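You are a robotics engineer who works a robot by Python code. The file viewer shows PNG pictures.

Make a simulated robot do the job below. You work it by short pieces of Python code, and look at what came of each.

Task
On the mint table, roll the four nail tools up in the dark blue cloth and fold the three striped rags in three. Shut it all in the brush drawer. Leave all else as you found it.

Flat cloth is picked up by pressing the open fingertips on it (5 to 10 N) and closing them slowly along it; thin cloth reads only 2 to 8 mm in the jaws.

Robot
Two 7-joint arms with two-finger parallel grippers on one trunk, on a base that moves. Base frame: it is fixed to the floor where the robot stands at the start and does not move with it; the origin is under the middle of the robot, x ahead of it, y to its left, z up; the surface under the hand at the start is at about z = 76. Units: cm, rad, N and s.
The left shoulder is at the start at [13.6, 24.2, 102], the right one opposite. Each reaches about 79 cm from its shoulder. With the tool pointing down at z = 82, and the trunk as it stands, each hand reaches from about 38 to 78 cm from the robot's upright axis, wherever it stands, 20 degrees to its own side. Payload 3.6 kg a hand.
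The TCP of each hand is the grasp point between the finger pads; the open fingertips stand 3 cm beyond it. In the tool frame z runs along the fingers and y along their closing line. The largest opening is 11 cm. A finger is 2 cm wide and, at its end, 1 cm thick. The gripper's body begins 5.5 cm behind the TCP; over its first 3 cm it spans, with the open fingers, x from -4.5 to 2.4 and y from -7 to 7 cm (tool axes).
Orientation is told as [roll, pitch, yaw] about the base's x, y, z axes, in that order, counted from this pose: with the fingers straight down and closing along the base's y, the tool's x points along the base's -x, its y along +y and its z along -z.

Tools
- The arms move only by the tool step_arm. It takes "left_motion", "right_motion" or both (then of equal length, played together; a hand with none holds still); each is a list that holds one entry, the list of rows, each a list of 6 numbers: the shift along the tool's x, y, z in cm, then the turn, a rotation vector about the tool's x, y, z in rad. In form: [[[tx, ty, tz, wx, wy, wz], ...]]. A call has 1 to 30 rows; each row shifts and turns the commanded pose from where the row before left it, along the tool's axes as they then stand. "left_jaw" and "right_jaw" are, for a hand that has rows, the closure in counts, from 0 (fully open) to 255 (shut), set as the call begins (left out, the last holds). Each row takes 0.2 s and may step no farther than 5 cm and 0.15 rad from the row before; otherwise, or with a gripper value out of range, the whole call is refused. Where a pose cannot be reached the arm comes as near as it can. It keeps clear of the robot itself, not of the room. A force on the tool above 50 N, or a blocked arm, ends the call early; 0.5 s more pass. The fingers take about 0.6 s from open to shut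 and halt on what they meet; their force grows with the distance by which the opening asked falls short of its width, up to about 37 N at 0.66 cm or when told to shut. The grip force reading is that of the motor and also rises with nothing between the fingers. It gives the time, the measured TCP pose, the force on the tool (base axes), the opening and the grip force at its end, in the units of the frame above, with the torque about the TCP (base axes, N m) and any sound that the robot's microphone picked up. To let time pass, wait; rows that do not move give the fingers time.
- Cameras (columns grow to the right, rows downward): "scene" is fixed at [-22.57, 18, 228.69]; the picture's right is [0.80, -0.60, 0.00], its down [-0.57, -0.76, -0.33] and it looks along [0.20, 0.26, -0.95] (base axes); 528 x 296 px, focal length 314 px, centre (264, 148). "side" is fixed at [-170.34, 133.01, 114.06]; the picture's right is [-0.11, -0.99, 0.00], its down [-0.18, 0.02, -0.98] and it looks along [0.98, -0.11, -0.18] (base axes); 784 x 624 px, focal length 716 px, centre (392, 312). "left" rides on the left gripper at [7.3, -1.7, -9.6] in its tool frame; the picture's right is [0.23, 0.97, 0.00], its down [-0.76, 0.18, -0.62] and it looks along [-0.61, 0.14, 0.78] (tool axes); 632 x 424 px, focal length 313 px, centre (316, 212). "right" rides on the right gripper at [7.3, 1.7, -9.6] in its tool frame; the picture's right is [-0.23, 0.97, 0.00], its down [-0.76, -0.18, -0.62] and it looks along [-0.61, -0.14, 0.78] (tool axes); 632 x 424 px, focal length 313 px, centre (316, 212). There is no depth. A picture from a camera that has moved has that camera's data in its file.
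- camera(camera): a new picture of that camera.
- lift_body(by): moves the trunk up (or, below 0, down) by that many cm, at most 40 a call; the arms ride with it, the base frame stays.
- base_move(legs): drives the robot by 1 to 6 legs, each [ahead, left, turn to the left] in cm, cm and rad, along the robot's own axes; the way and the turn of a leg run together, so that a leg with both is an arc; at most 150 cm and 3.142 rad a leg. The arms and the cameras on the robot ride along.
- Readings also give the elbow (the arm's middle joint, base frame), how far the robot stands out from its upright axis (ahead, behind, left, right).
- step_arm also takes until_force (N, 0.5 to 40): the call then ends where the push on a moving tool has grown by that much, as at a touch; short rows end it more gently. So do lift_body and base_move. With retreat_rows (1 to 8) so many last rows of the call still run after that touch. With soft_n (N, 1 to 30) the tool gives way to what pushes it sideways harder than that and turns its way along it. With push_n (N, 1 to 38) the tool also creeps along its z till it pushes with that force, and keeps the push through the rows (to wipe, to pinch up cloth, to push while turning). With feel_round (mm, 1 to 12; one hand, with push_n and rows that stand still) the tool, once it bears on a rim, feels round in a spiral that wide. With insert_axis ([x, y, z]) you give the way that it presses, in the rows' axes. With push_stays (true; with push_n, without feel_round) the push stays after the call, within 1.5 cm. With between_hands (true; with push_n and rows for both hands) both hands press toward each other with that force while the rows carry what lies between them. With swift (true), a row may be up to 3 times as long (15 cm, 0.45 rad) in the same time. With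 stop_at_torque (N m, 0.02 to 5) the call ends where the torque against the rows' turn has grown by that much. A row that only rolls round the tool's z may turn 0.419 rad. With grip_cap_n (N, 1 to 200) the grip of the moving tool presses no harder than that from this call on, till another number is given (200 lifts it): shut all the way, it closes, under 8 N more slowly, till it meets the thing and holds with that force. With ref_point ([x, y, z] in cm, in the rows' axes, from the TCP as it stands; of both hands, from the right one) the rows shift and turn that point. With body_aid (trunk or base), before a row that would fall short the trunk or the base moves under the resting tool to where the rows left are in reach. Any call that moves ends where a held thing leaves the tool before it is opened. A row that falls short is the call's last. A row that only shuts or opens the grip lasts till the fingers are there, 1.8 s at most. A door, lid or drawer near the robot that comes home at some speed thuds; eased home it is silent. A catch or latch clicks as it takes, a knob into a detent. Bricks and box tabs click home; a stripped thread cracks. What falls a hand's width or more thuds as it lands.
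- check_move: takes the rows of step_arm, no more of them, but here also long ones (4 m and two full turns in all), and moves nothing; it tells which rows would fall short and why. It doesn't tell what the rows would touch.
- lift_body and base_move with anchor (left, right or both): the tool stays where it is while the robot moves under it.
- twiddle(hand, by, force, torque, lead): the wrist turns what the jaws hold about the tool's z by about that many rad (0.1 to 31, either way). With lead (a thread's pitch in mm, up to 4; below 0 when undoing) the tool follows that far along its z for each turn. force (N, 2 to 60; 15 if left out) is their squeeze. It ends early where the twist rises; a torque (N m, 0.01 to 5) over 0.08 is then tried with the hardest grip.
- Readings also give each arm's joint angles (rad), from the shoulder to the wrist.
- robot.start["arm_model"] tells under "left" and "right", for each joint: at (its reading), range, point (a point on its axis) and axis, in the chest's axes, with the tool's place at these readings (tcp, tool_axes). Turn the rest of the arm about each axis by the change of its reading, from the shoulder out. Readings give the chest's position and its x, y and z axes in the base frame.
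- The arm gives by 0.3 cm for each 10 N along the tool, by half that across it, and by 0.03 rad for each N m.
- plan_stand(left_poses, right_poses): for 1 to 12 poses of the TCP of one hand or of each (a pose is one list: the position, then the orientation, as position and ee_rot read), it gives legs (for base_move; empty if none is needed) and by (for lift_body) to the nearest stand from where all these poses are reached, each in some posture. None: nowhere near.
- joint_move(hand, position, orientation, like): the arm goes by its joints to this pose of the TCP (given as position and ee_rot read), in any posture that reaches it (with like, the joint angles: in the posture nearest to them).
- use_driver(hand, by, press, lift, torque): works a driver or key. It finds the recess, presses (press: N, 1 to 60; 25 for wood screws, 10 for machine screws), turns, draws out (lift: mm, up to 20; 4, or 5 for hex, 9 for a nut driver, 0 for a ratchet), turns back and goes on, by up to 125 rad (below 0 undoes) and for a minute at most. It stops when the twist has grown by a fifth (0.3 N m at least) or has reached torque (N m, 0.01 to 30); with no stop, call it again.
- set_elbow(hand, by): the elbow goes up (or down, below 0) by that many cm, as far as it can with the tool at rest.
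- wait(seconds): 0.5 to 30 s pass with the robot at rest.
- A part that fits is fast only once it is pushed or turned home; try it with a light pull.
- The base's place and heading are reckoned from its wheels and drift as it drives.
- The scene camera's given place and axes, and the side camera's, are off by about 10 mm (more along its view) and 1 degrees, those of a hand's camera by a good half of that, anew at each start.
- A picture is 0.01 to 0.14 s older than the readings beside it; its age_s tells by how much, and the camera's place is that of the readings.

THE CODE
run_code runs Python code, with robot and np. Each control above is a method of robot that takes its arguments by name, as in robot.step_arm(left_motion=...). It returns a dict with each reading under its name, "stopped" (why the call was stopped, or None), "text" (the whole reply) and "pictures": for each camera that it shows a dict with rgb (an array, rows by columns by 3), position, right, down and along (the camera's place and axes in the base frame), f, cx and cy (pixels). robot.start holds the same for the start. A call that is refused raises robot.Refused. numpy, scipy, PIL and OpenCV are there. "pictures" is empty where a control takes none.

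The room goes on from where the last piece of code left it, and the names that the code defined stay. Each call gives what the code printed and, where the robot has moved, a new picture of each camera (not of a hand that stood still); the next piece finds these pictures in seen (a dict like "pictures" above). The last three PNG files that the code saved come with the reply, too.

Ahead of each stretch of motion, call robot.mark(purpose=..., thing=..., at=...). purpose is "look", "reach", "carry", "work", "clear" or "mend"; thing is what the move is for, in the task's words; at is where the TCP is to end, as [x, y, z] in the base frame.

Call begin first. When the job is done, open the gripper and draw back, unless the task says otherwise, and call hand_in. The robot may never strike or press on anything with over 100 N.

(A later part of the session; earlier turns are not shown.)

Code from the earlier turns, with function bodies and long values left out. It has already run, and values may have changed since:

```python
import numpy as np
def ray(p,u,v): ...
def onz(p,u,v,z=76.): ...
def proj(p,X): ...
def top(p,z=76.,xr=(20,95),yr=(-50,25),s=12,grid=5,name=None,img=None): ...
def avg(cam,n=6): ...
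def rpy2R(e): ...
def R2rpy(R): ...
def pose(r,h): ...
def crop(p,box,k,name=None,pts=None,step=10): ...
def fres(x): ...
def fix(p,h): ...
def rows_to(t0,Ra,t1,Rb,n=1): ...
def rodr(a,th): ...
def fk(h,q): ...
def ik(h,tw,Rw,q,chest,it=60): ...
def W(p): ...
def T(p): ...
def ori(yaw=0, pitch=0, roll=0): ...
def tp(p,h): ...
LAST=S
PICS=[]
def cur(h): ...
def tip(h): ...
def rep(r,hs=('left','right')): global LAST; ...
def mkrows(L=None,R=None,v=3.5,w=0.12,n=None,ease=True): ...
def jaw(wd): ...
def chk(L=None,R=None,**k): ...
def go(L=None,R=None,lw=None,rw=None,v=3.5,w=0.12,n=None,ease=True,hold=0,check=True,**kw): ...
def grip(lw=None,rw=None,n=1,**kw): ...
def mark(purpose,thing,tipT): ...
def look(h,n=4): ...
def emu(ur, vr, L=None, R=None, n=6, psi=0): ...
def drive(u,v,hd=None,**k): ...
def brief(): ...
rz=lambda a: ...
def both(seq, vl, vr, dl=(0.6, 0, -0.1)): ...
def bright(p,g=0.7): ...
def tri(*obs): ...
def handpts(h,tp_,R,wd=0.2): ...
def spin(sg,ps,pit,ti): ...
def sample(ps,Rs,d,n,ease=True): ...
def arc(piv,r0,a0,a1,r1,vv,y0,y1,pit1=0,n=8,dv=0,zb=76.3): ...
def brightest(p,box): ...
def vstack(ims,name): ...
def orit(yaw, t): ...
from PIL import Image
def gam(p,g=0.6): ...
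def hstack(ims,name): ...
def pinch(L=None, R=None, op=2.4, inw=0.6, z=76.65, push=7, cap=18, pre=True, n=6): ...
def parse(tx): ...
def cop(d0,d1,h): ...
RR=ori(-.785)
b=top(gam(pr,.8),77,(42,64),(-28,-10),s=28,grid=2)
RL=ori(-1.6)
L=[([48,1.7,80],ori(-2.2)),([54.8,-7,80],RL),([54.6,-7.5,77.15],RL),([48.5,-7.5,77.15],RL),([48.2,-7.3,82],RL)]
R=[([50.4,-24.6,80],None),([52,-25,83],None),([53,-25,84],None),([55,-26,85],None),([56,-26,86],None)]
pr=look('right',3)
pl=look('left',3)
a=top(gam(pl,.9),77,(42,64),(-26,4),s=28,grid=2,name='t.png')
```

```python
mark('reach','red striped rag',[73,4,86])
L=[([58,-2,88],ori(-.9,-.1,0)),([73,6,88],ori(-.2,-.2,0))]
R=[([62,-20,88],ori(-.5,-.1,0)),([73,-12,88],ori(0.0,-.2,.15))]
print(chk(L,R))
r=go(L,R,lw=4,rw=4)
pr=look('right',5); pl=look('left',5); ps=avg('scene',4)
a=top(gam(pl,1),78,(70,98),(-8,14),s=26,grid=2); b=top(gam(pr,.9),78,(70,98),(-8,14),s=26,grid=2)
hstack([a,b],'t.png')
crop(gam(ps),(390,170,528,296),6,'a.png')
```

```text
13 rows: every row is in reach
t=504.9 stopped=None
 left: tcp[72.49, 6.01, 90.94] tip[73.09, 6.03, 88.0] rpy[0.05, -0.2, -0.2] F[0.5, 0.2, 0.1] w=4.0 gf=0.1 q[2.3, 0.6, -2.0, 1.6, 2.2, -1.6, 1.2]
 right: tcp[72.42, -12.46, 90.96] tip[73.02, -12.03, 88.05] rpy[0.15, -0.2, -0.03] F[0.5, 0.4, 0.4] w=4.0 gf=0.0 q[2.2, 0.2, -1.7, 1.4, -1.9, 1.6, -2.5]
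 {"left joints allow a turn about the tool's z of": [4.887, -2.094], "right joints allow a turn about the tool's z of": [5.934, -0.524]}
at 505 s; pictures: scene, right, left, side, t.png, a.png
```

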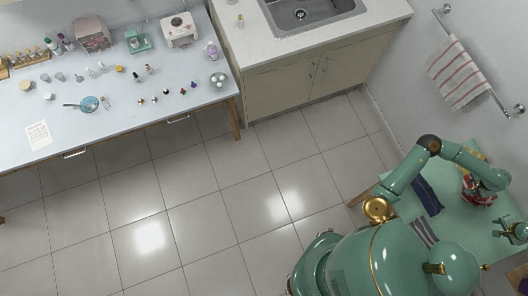

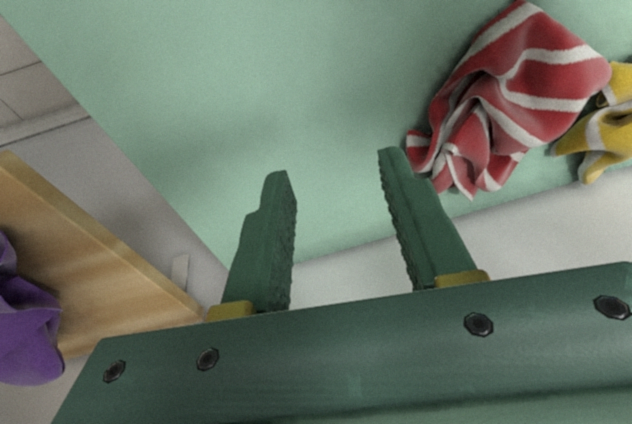

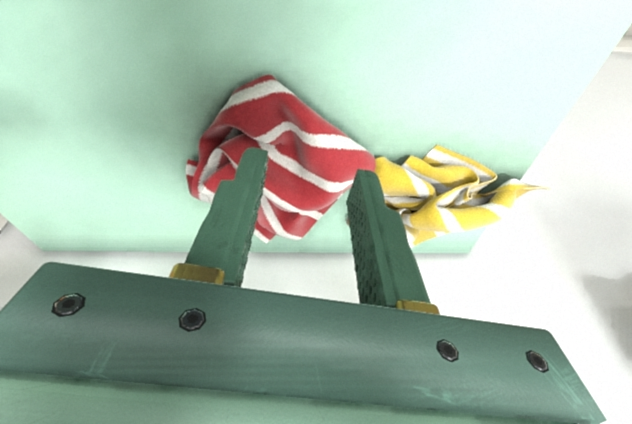

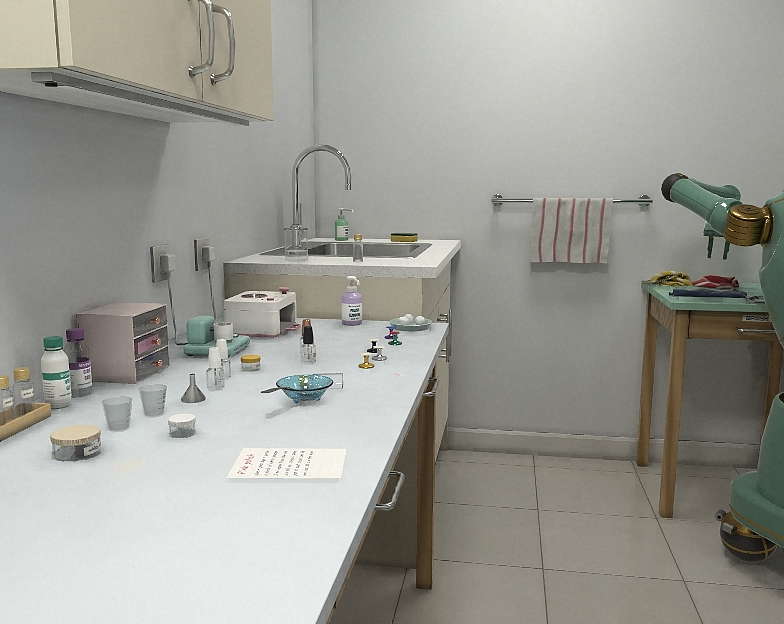

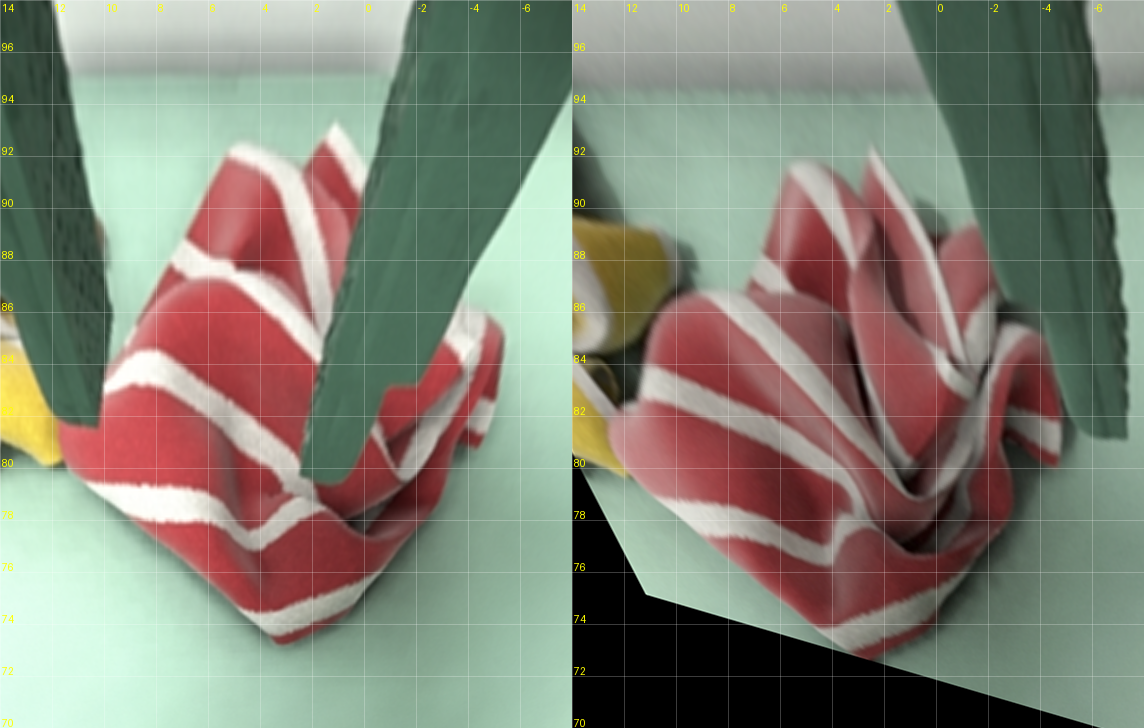

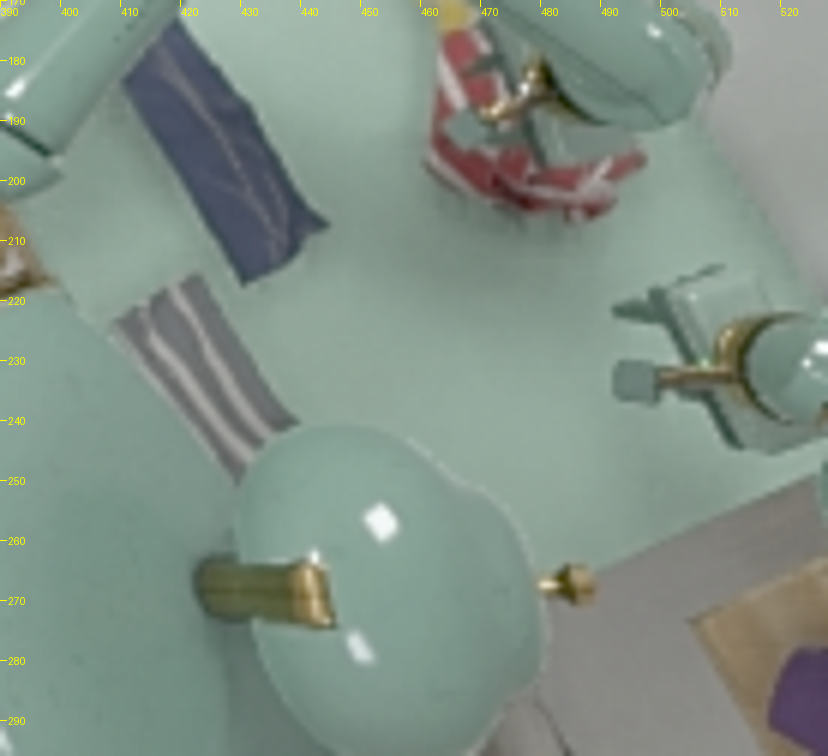

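```python
rp=[p for h,p in PICS if h=='right']; lp=[p for h,p in PICS if h=='left']
def near(ps_,pos): return min(ps_,key=lambda p:np.linalg.norm(p['position']-pos))
views=[]
for p in rp[-60:]+lp[-60:]:
    uv,a=proj(p,np.array([82,-3.5,77.5]))
    d=np.linalg.norm(p['position']-[82,-3.5,77.5])
    if a>0 and 20<uv[0]<612 and 15<uv[1]<300 and d<36 and not any(np.linalg.norm(p['position']-q['position'])<3 for q,_,_ in views): views.append((p,uv,d))
views.sort(key=lambda x:x[2])
print([(p['position'].round(0),uv.round(0),round(d)) for p,uv,d in views])
ims=[crop(gam(p,.8),(int(uv[0])-50,int(uv[1])-45,int(uv[0])+50,int(uv[1])+45),5) for p,uv,d in views[:9]]
W_=Image.new('RGB',(1500,1350))
for i,im in enumerate(ims): W_.paste(im,(500*(i%3),450*(i//3)))
W_.save('a.png')
```

```text
[(array([ 69., -20.,  86.]), array([558., 258.]), 23), (array([71., 12., 93.]), array([556., 111.]), 24), (array([ 65., -19.,  91.]), array([497., 235.]), 26), (array([ 63., -13.,  99.]), array([419., 141.]), 30), (array([63.,  6., 99.]), array([204., 167.]), 30), (array([ 56.,   4., 101.]), array([378., 156.]), 35)]
at 505 s; pictures: a.png
```

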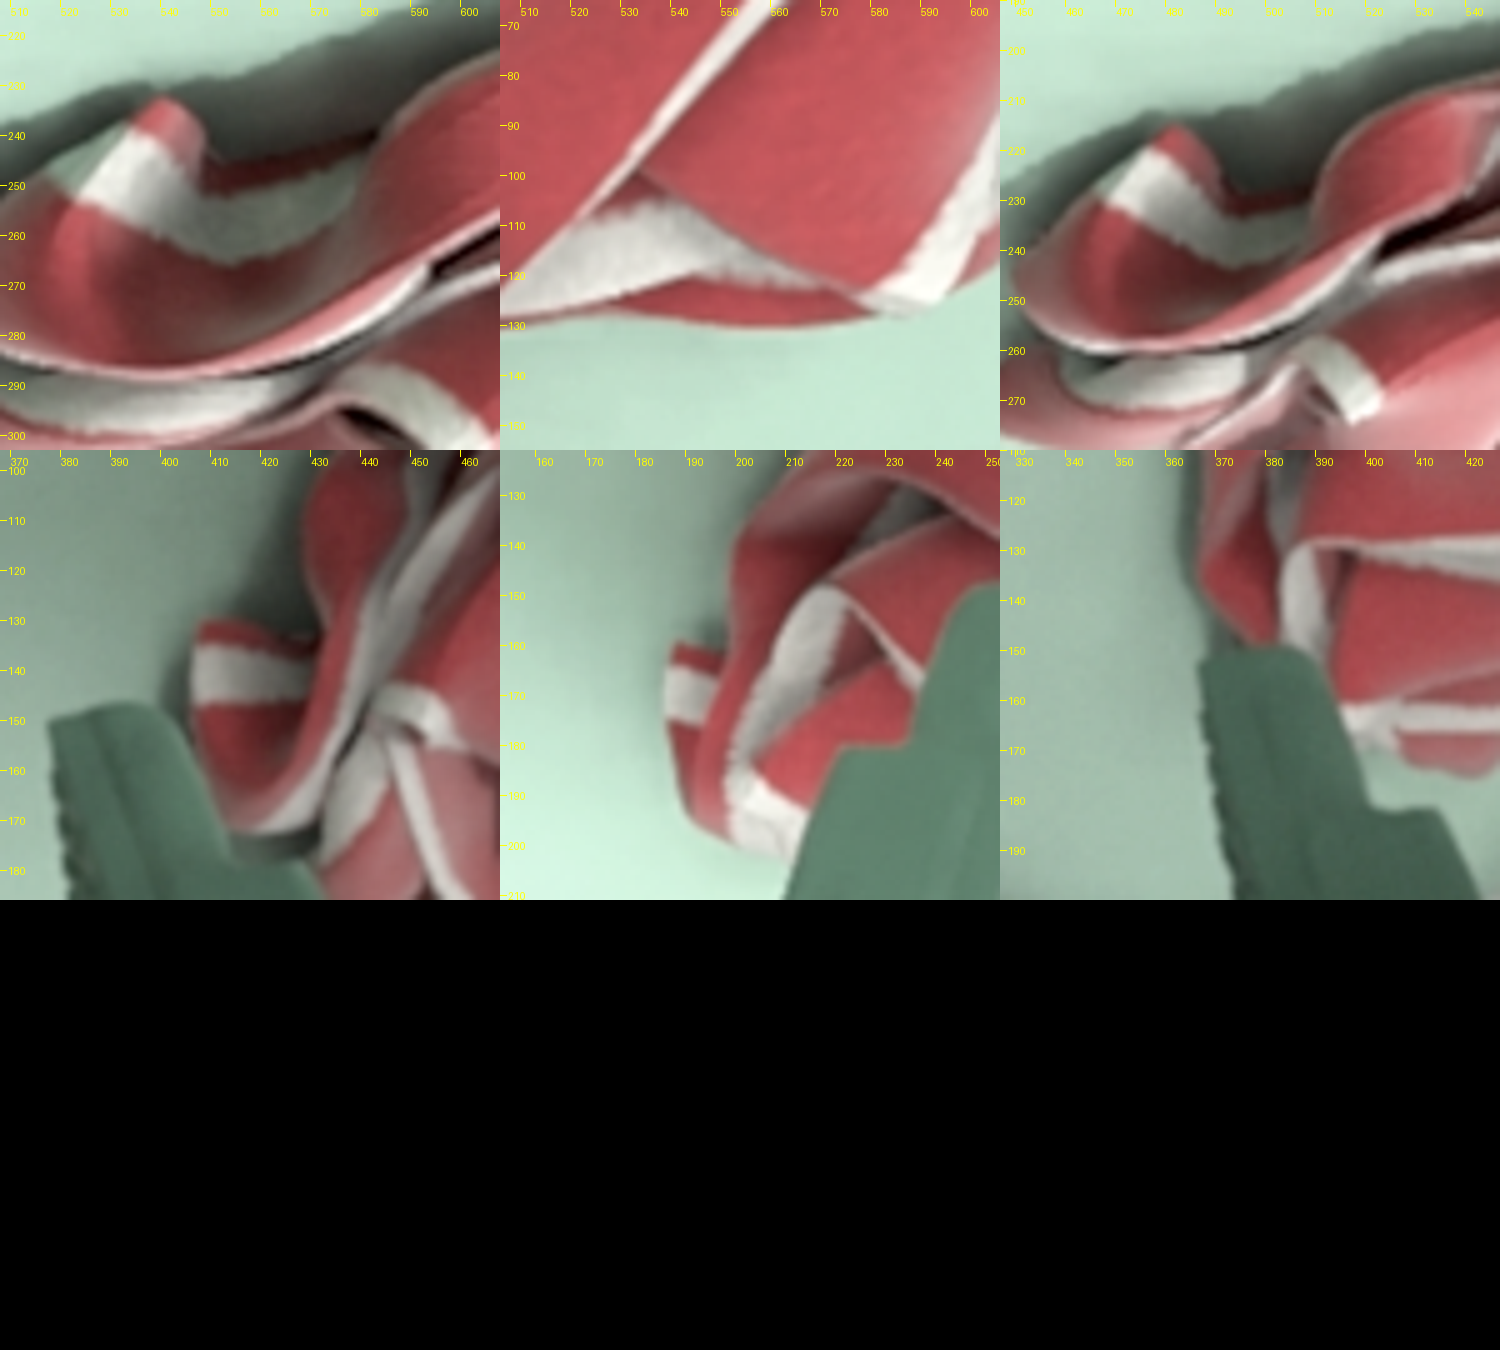

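```python
V=[v[0] for v in views]
print(tri((V[3],408,130),(V[4],188,160)))
print(tri((V[0],540,232),(V[2],485,215),(V[3],408,130),(V[4],188,160)))
print(tri((V[0],523,253),(V[2],469,231),(V[3],407,146),(V[4],187,175)))
RR=ori(0,-.4,0)
print(chk([([70,12,88],ori(-.2,-.2,-.2))],[([79.5,-4.5,81.5],RR),([81.6,-4.5,77],RR)]))
```

```text
(array([80.63, -4.46, 77.73]), [0.32, 0.32])
(array([81.44, -4.66, 76.58]), [0.31, 0.16, 0.61, 0.56])
(array([82.71, -4.98, 77.29]), [0.19, 0.23, 0.62, 0.47])
6 rows: every row is in reach
at 505 s; pictures: scene, side
```

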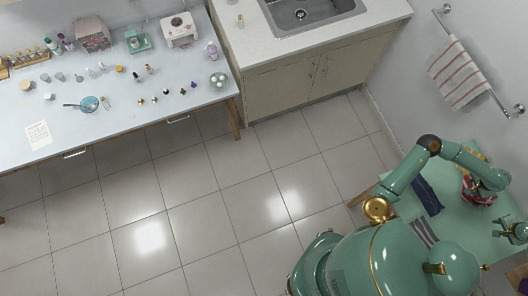

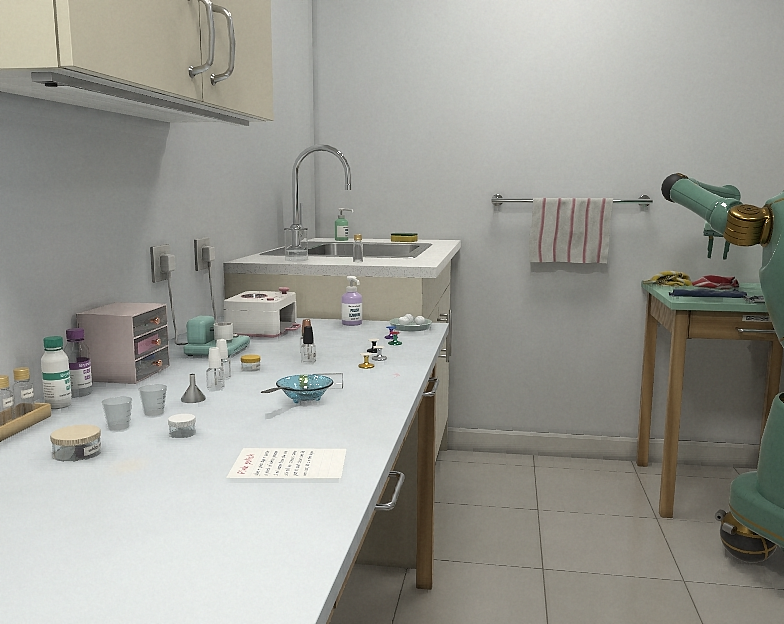

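```python
mark('reach','red striped rag',[80,-4.8,80])
r=go([([70,13,88],ori(-.5,-.2,-.3))],[([79.8,-4.8,80.3],RR)],rw=2.4)
pr=look('right',5)
crop(gam(pr,.8),(250,60,450,260),5,'a.png')
top(gam(pr,.8),77.5,(76,88),(-9,3),s=60,grid=1,name='t.png')
```

```text
t=506.4 stopped=None
 left: tcp[69.35, 13.83, 90.88] tip[69.94, 12.96, 88.07] rpy[-0.18, -0.31, -0.44] F[1.0, -0.2, 0.1] w=4.0 gf=0.0 q[2.2, 1.0, -1.8, 1.7, 2.3, -1.5, 0.7]
 right: tcp[78.63, -4.77, 83.1] tip[79.79, -4.75, 80.33] rpy[0.01, -0.4, -0.0] F[0.3, 0.4, 0.5] w=2.51 gf=0.1 q[2.0, -0.2, -1.9, 0.8, -2.1, 1.4, -2.5]
 {"left joints allow a turn about the tool's z of": [4.363, -2.618], "right joints allow a turn about the tool's z of": [5.76, -0.524]}
at 506 s; pictures: scene, right, left, side, a.png, t.png
```

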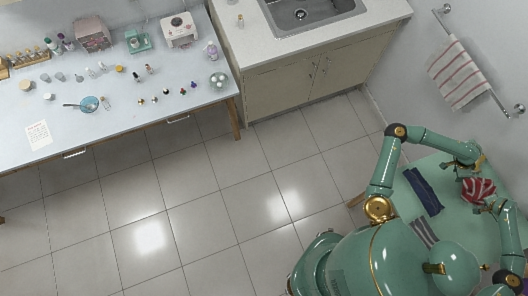

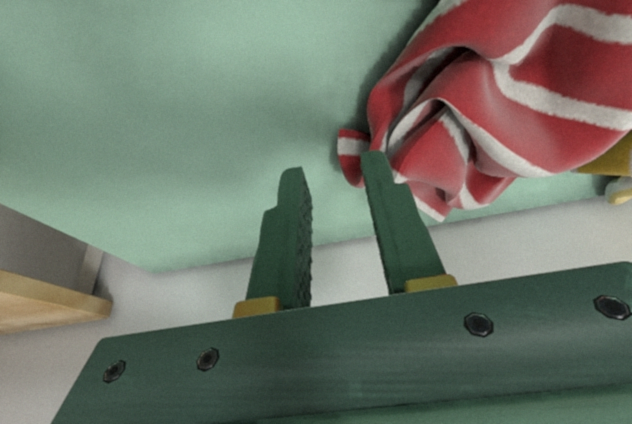

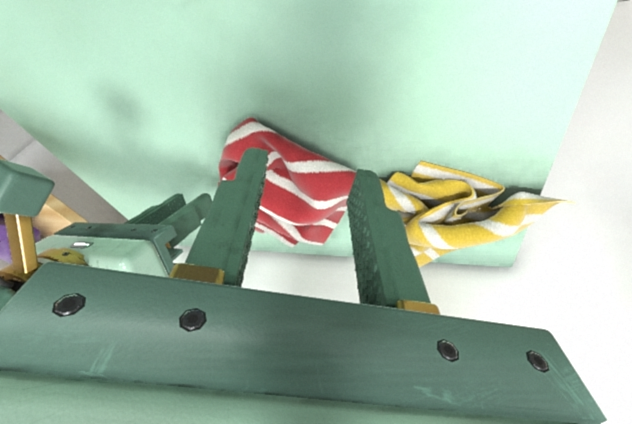

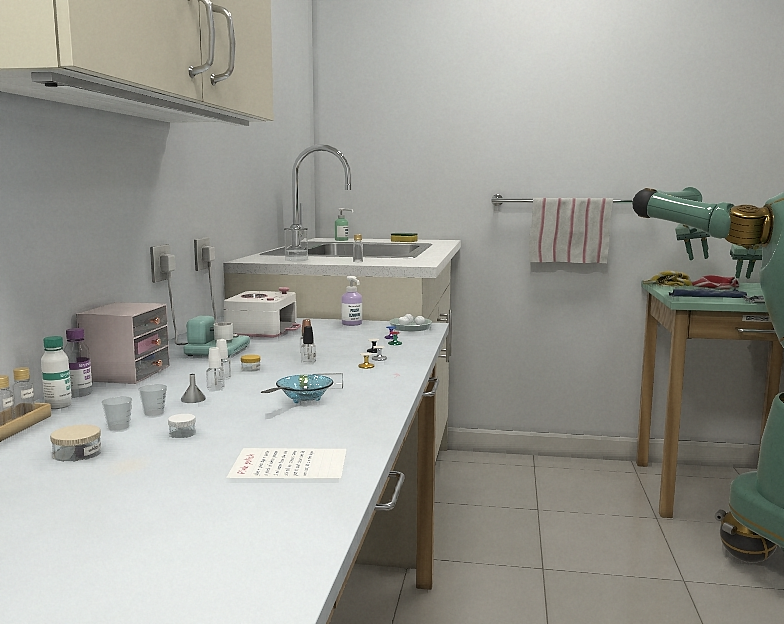

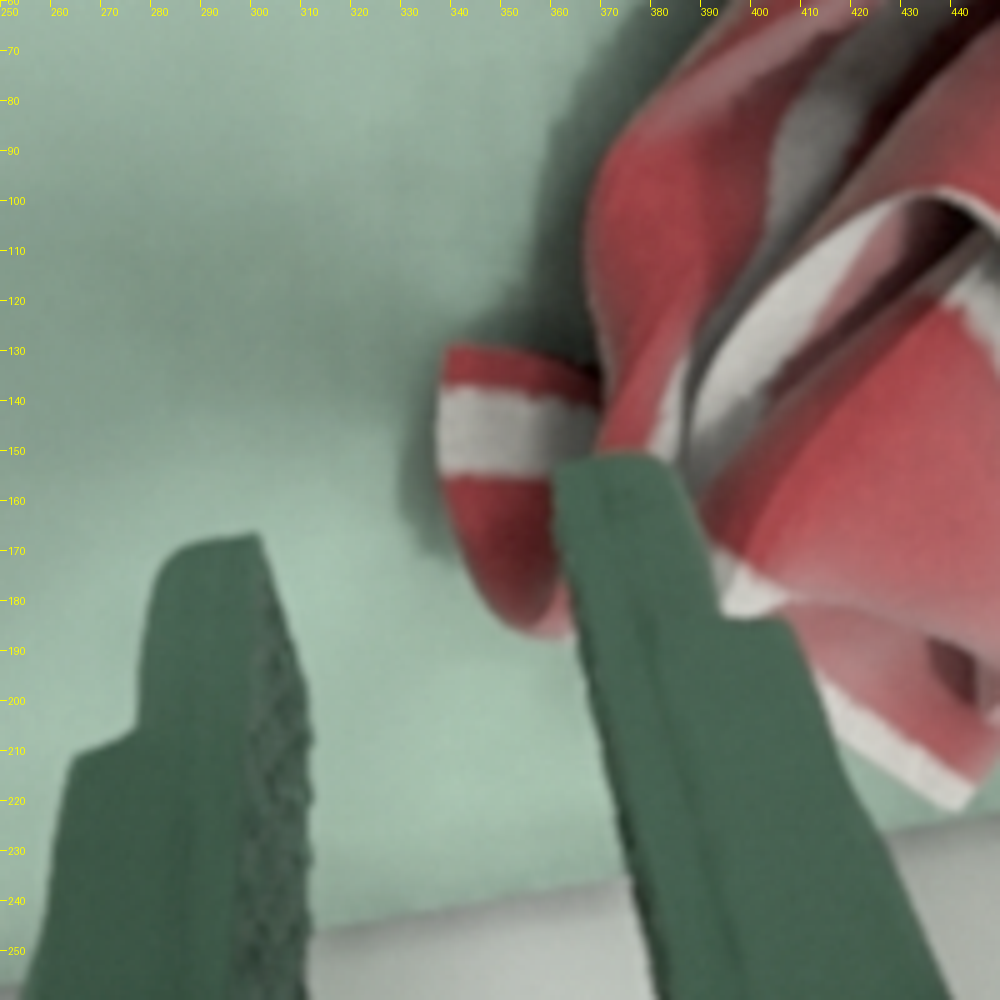

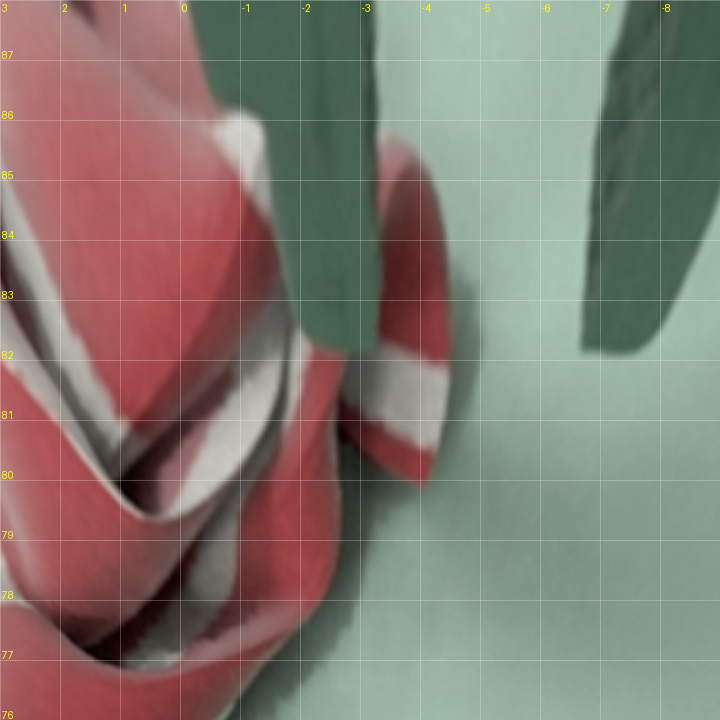

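```python
mark('reach','red striped rag',[81.4,-3.9,76.95])
r=go(R=[([81.0,-4.8,78.3],RR),([81.4,-4.4,76.9],RR)],rw=2.4,v=1.5,until_force=5)
r=go(R=[([81.4,-3.7,76.9],RR)],n=5,ease=False,hold=3,rw=0,grip_cap_n=18,check=False)
pr=look('right',3)
crop(gam(pr,.8),(250,60,450,260),4,'a.png')
```

```text
t=508.3 stopped=None
 right: tcp[80.24, -4.47, 79.66] tip[81.41, -4.48, 76.9] rpy[-0.0, -0.4, 0.0] F[-0.3, 0.0, 2.6] w=2.51 gf=0.0 q[1.9, -0.3, -1.9, 0.6, -2.0, 1.4, -2.6]
 {"right joints allow a turn about the tool's z of": [5.76, -0.349]}
t=509.9 stopped=None
 right: tcp[80.21, -3.63, 79.64] tip[81.38, -3.63, 76.87] rpy[-0.0, -0.4, -0.0] F[0.3, 0.3, 0.7] w=0.0 gf=22.7 q[1.9, -0.3, -1.9, 0.6, -2.0, 1.4, -2.6]
 {'left_mean force': [0.54, -0.43, 0.28], 'right_mean force': [0.58, 0.14, 0.62], "right joints allow a turn about the tool's z of": [5.76, -0.349]}
at 510 s; pictures: scene, right, side, a.png
```

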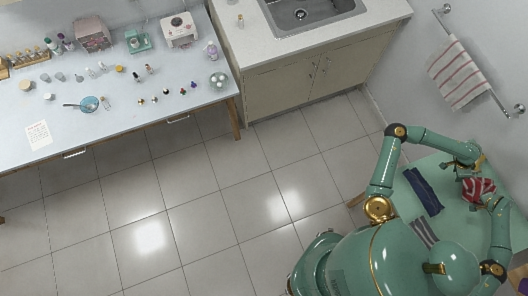

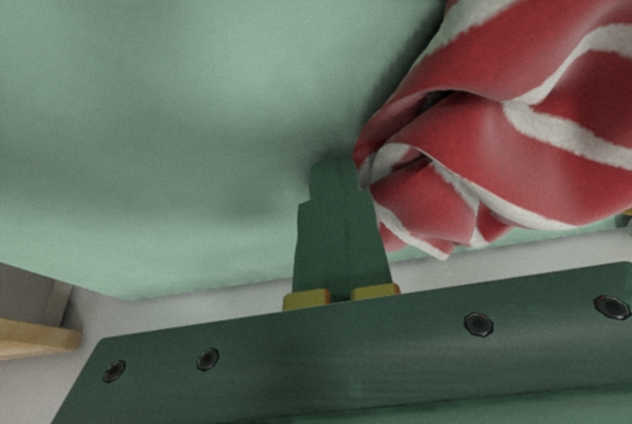

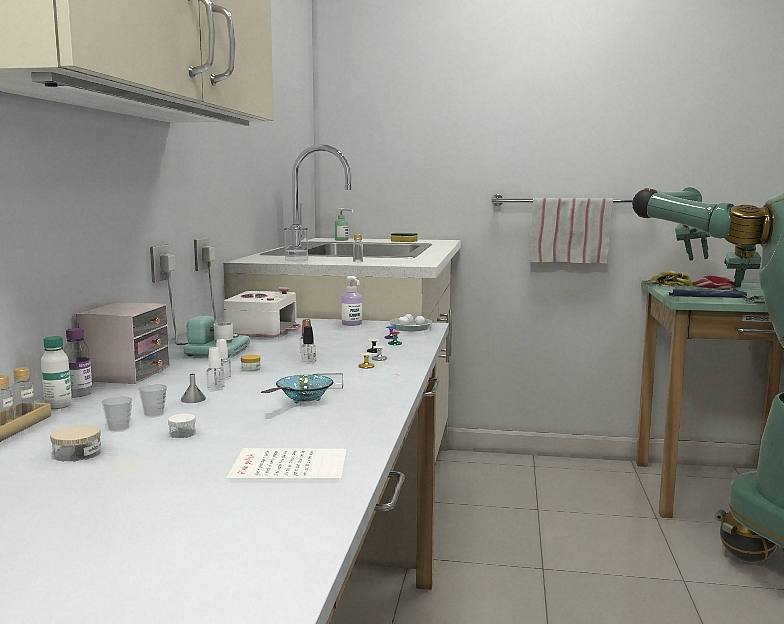

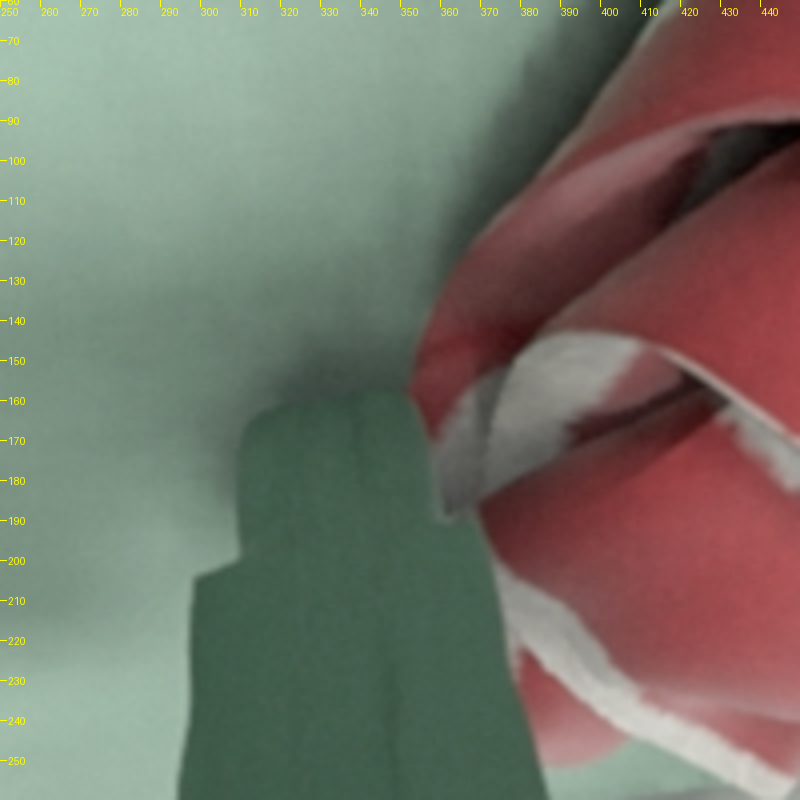

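```python
mark('mend','red striped rag',[79.5,-5,80.5])
r=go(R=[([81,-4.8,77.8],RR),([79.3,-5.2,81],RR)],rw=3.5,v=1.8)
pr=look('right',5)
crop(gam(pr,.8),(300,0,632,280),3,'a.png',step=20)
top(gam(pr,.8),77.5,(70,94),(-9,14),s=36,grid=1,name='t.png')
```

```text
t=511.1 stopped=None
 right: tcp[78.18, -5.29, 83.8] tip[79.36, -5.3, 81.04] rpy[-0.0, -0.4, 0.0] F[0.9, 0.0, 0.3] w=3.5 gf=0.0 q[2.0, -0.2, -1.9, 0.9, -2.0, 1.4, -2.4]
 {"right joints allow a turn about the tool's z of": [5.76, -0.524]}
at 511 s; pictures: scene, right, side, a.png, t.png
```

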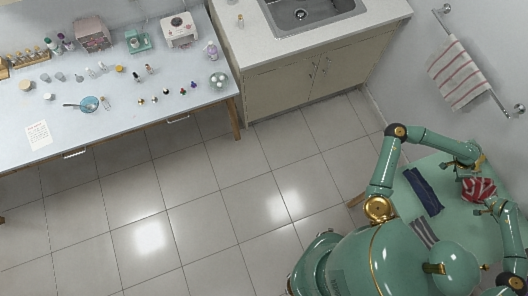

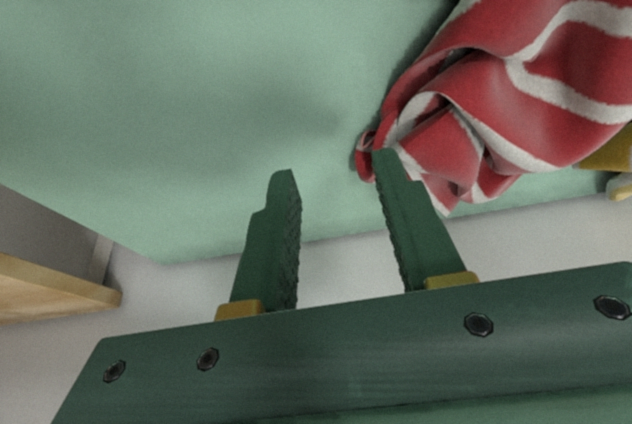

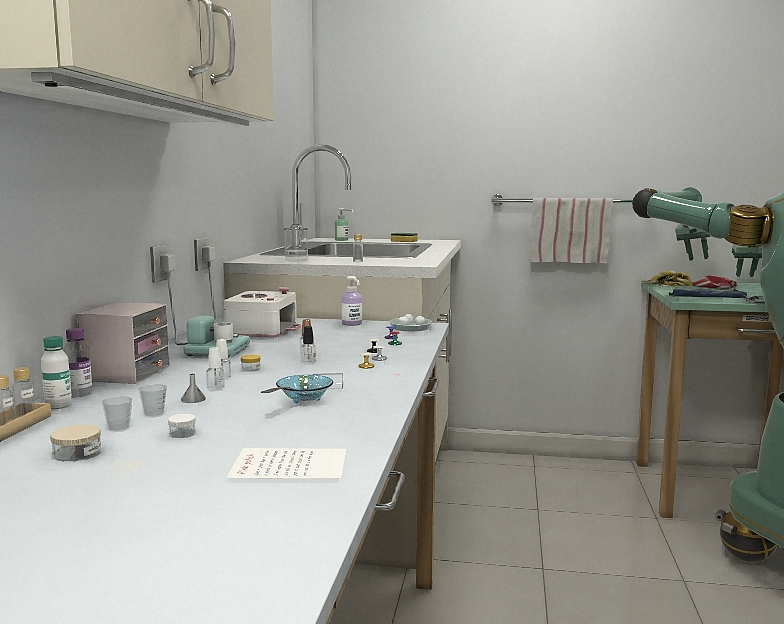

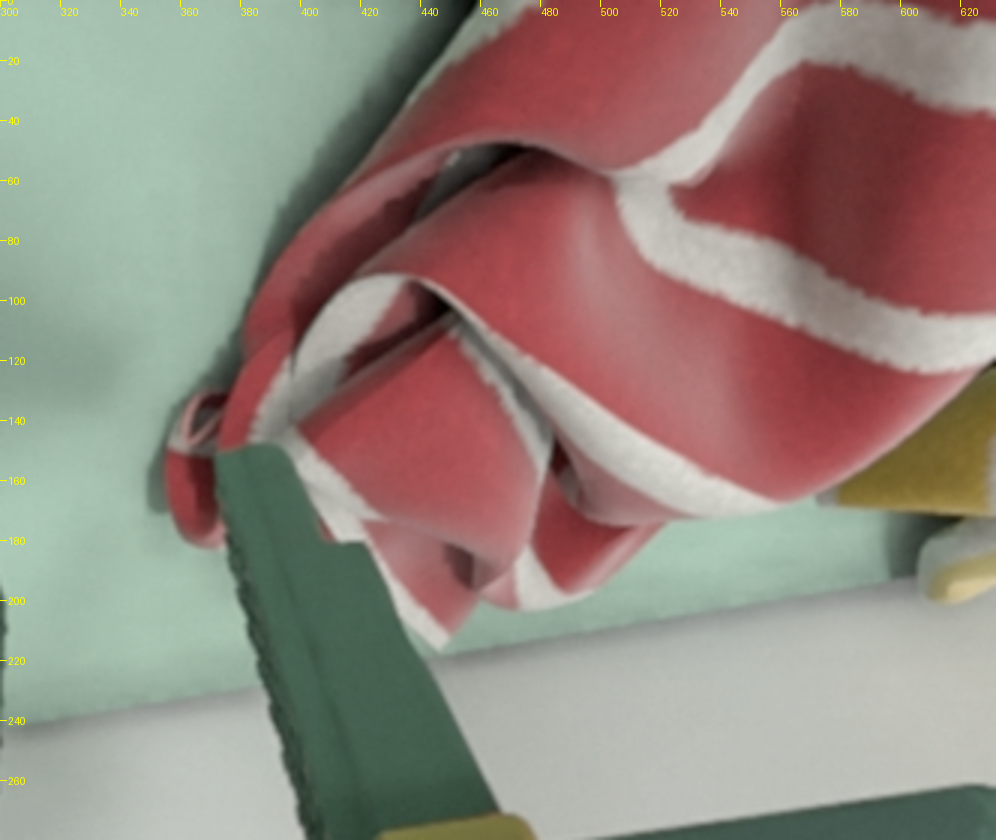

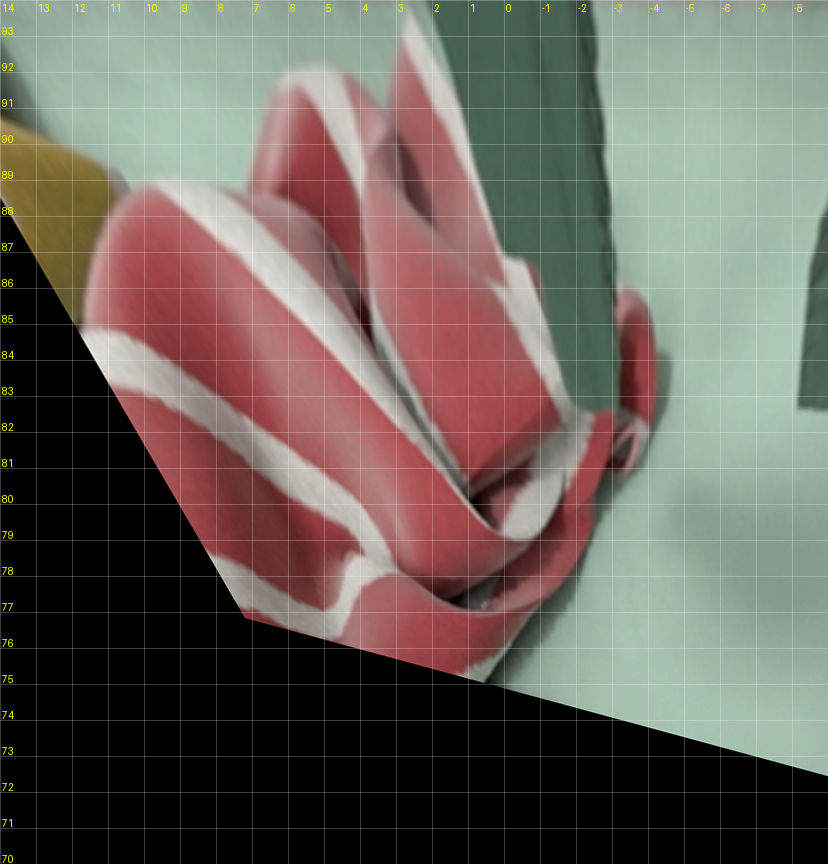

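```python
mark('mend','red striped rag',[82,-3.1,76.9])
r=go(R=[([81,-3.1,80.5],RR),([82,-3.1,77.1],RR)],rw=3.4,v=1.6,until_force=6)
r=go(R=[(tip('right'),None)],n=3,ease=False,hold=4,rw=0,push_n=5,grip_cap_n=18,check=False)
pr=look('right',3)
crop(gam(pr,.8),(250,60,450,260),4,'a.png')
```

```text
t=514.0 stopped=None
 right: tcp[80.74, -3.03, 79.95] tip[81.91, -3.03, 77.19] rpy[0.0, -0.4, -0.0] F[0.5, -0.2, 3.4] w=3.5 gf=0.0 q[1.9, -0.4, -1.9, 0.4, -2.0, 1.4, -2.7]
 {"right joints allow a turn about the tool's z of": [5.76, -0.349]}
t=517.3 stopped=None
 right: tcp[80.82, -3.01, 79.86] tip[81.99, -2.99, 77.1] rpy[0.01, -0.4, -0.0] F[-0.4, 0.7, 4.9] w=0.0 gf=15.3 q[1.9, -0.4, -1.9, 0.4, -2.0, 1.4, -2.7]
 {'left_mean force': [0.88, -0.27, 0.11], 'right_mean force': [-0.02, 0.91, 4.73], "right joints allow a turn about the tool's z of": [5.76, -0.349]}
at 517 s; pictures: scene, right, side, a.png
```

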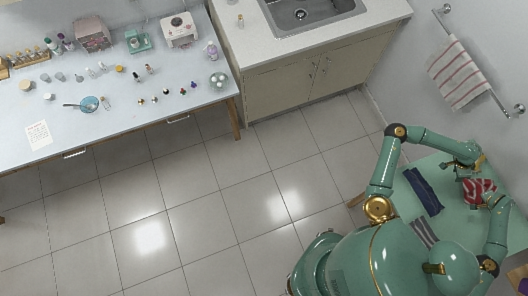

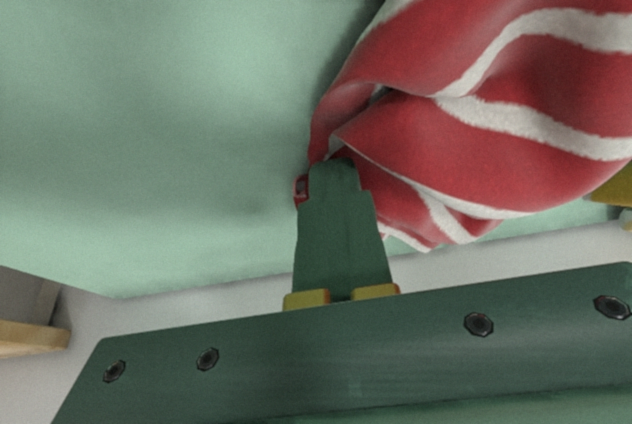

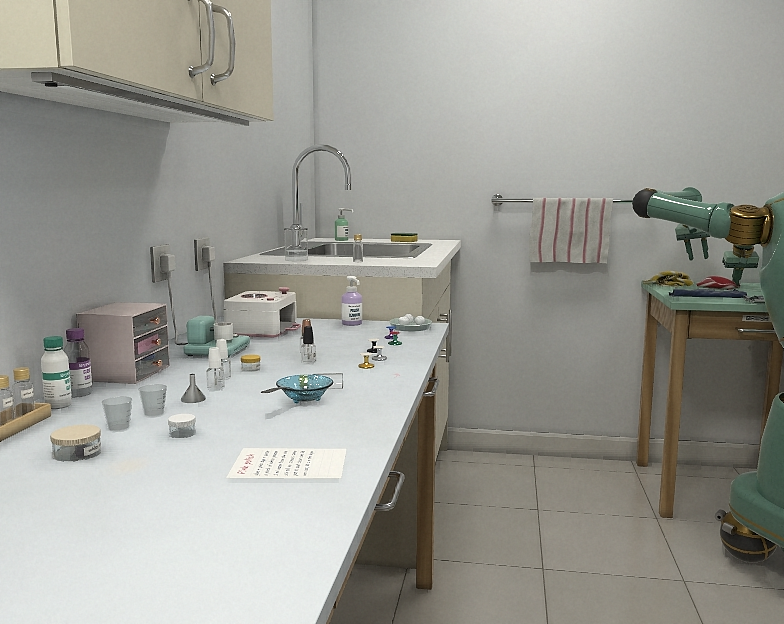

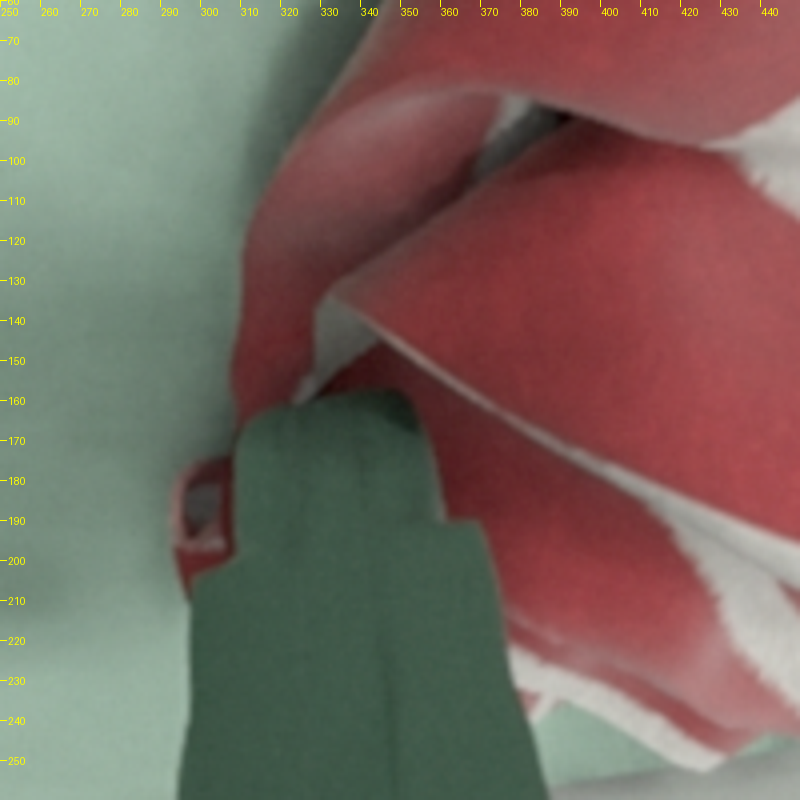

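```python
mark('mend','red striped rag',[69,-16,77])
t0=tip('right')
r=go(R=[(t0+[-13,-13,0],None)],v=1.6,push_n=4,check=False)
r=go([([72,2,87],ori(-.3,-.25,-.15))],[(tip('right')+[-1,-1.5,5],None),([68,-25,88],ori(-.2,-.25,.2))],rw=3.5)
pr=look('right',4); pl=look('left',4)
a=top(gam(pl,1),77.5,(56,86),(-22,2),s=24,grid=2); b=top(gam(pr,.9),77.5,(56,86),(-22,2),s=24,grid=2)
hstack([a,b],'t.png')
```

```text
t=520.3 stopped=None
 right: tcp[68.24, -15.86, 79.82] tip[69.46, -15.82, 77.08] rpy[0.01, -0.42, 0.0] F[4.0, 3.1, 17.3] w=0.0 gf=15.4 q[2.1, 0.3, -2.0, 1.8, -2.3, 1.4, -2.0]
 {"right joints allow a turn about the tool's z of": [5.411, -1.222]}
t=522.0 stopped=None
 left: tcp[71.36, 2.32, 89.86] tip[72.1, 1.88, 86.99] rpy[-0.08, -0.28, -0.27] F[-0.1, -0.5, 0.4] w=4.0 gf=0.1 q[2.3, 0.6, -1.9, 1.7, 2.1, -1.4, 1.2]
 right: tcp[67.31, -25.75, 90.1] tip[68.0, -25.2, 87.23] rpy[0.24, -0.18, -0.25] F[0.3, 0.7, 0.8] w=3.5 gf=0.1 q[2.2, 0.7, -1.8, 1.8, -1.9, 1.4, -2.2]
 {"left joints allow a turn about the tool's z of": [4.538, -2.269], "right joints allow a turn about the tool's z of": [5.76, -0.698]}
at 522 s; pictures: scene, right, left, side, t.png
```

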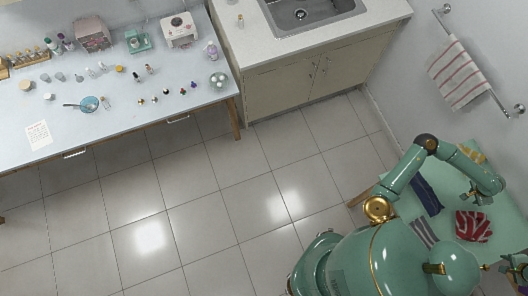

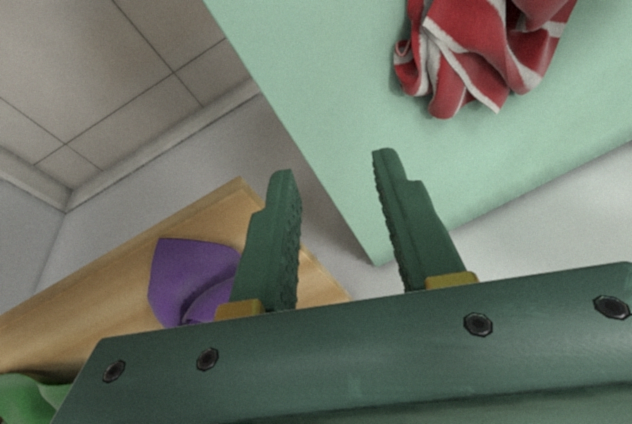

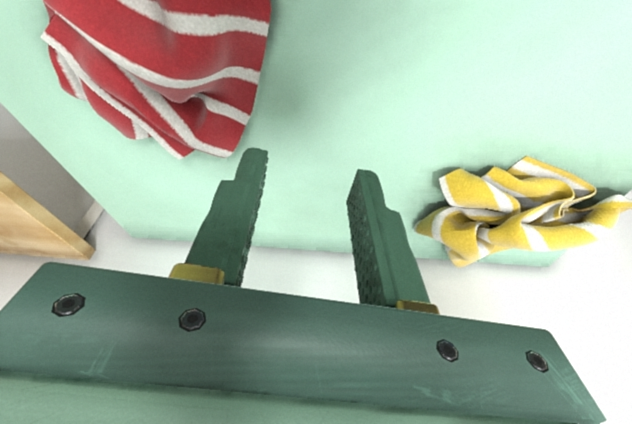

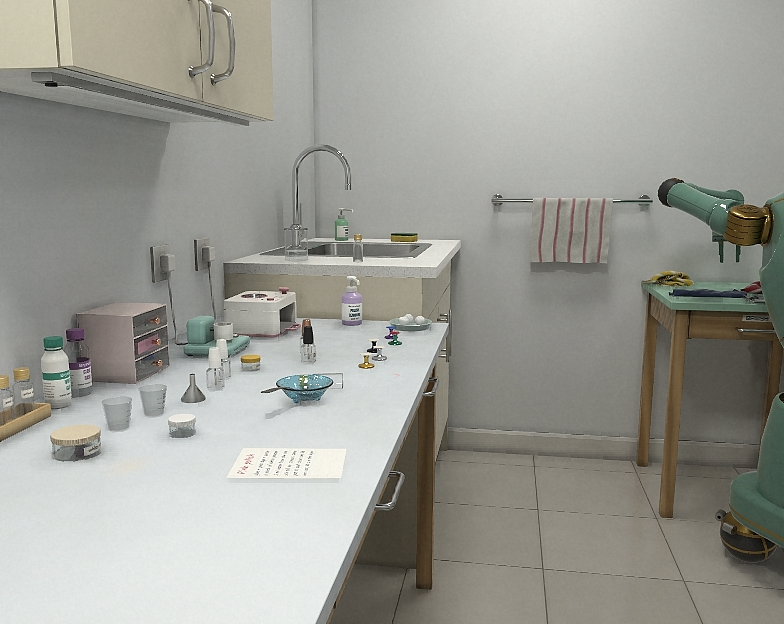

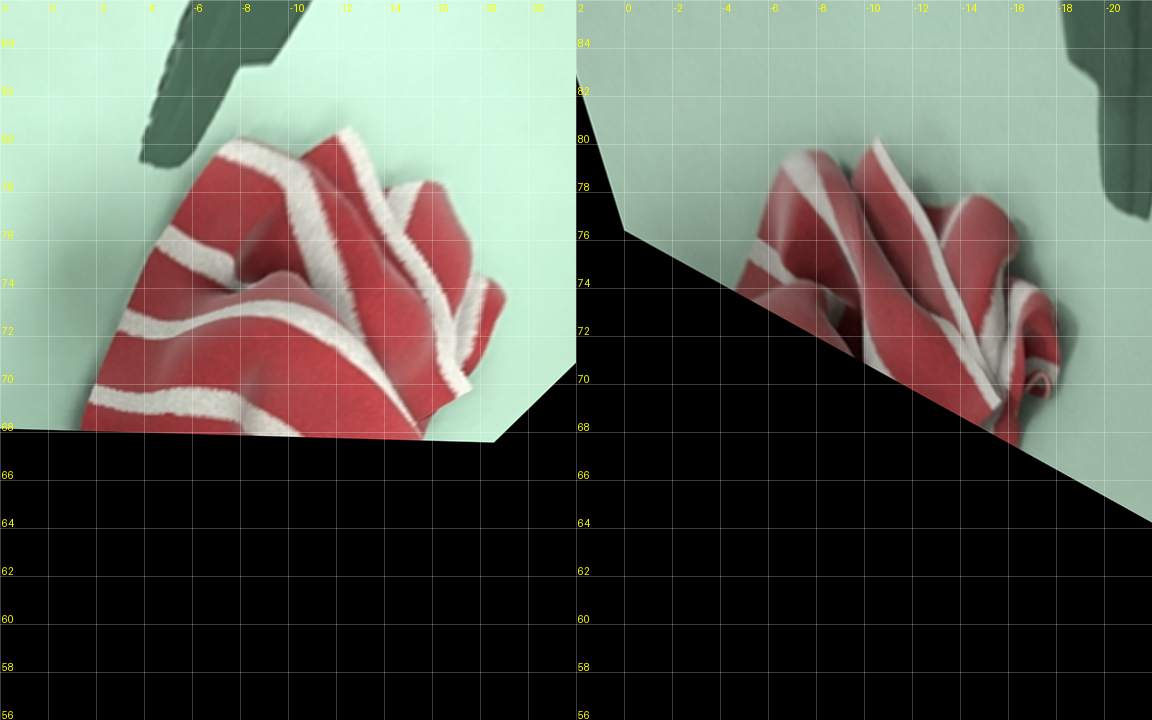

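```python
print(tri((pl,180,158.5),(pr,498,112)), tri((pl,43,37),(pr,424,22)))
psd=tp(avg('side',6),'side')
x,y,hd=LAST['robot x, y, heading']; c=T([x,y,0]); print('axis',c.round(1),LAST['stands out'])
for px in [(720,530),(733,490),(730,495),(722,515)]:
    o,d=ray(psd,*px); d2=d[:2]/np.linalg.norm(d[:2]); rel=c[:2]-o[:2]; s=rel@d2
    print(px,'radius',abs(np.cross(d2,rel)).round(1),'z',(o[2]+d[2]/np.linalg.norm(d[:2])*s).round(1))
print('front left leg foot',onz(psd,667,517,0).round(1))
crop(psd,(620,380,784,600),4,'a.png',step=20)
hstack([crop(gam(pl,1),(20,0,280,180),3),crop(gam(pr,.9),(380,0,590,140),4)],'b.png')
```

```text
(array([ 79.09, -11.25,  78.71]), [0.21, 0.21]) (array([ 68.93, -16.03,  78.6 ]), [0.34, 0.34])
axis [  9.5 -11.3   0. ] [65.0, 32.0, 46.0, 50.0]
(720, 530) radius 28.2 z 8.5
(733, 490) radius 25.6 z 21.9
(730, 495) radius 26.3 z 20.2
(722, 515) radius 28.0 z 13.4
front left leg foot [42.3 25.6  0. ]
at 522 s; pictures: a.png, b.png
```

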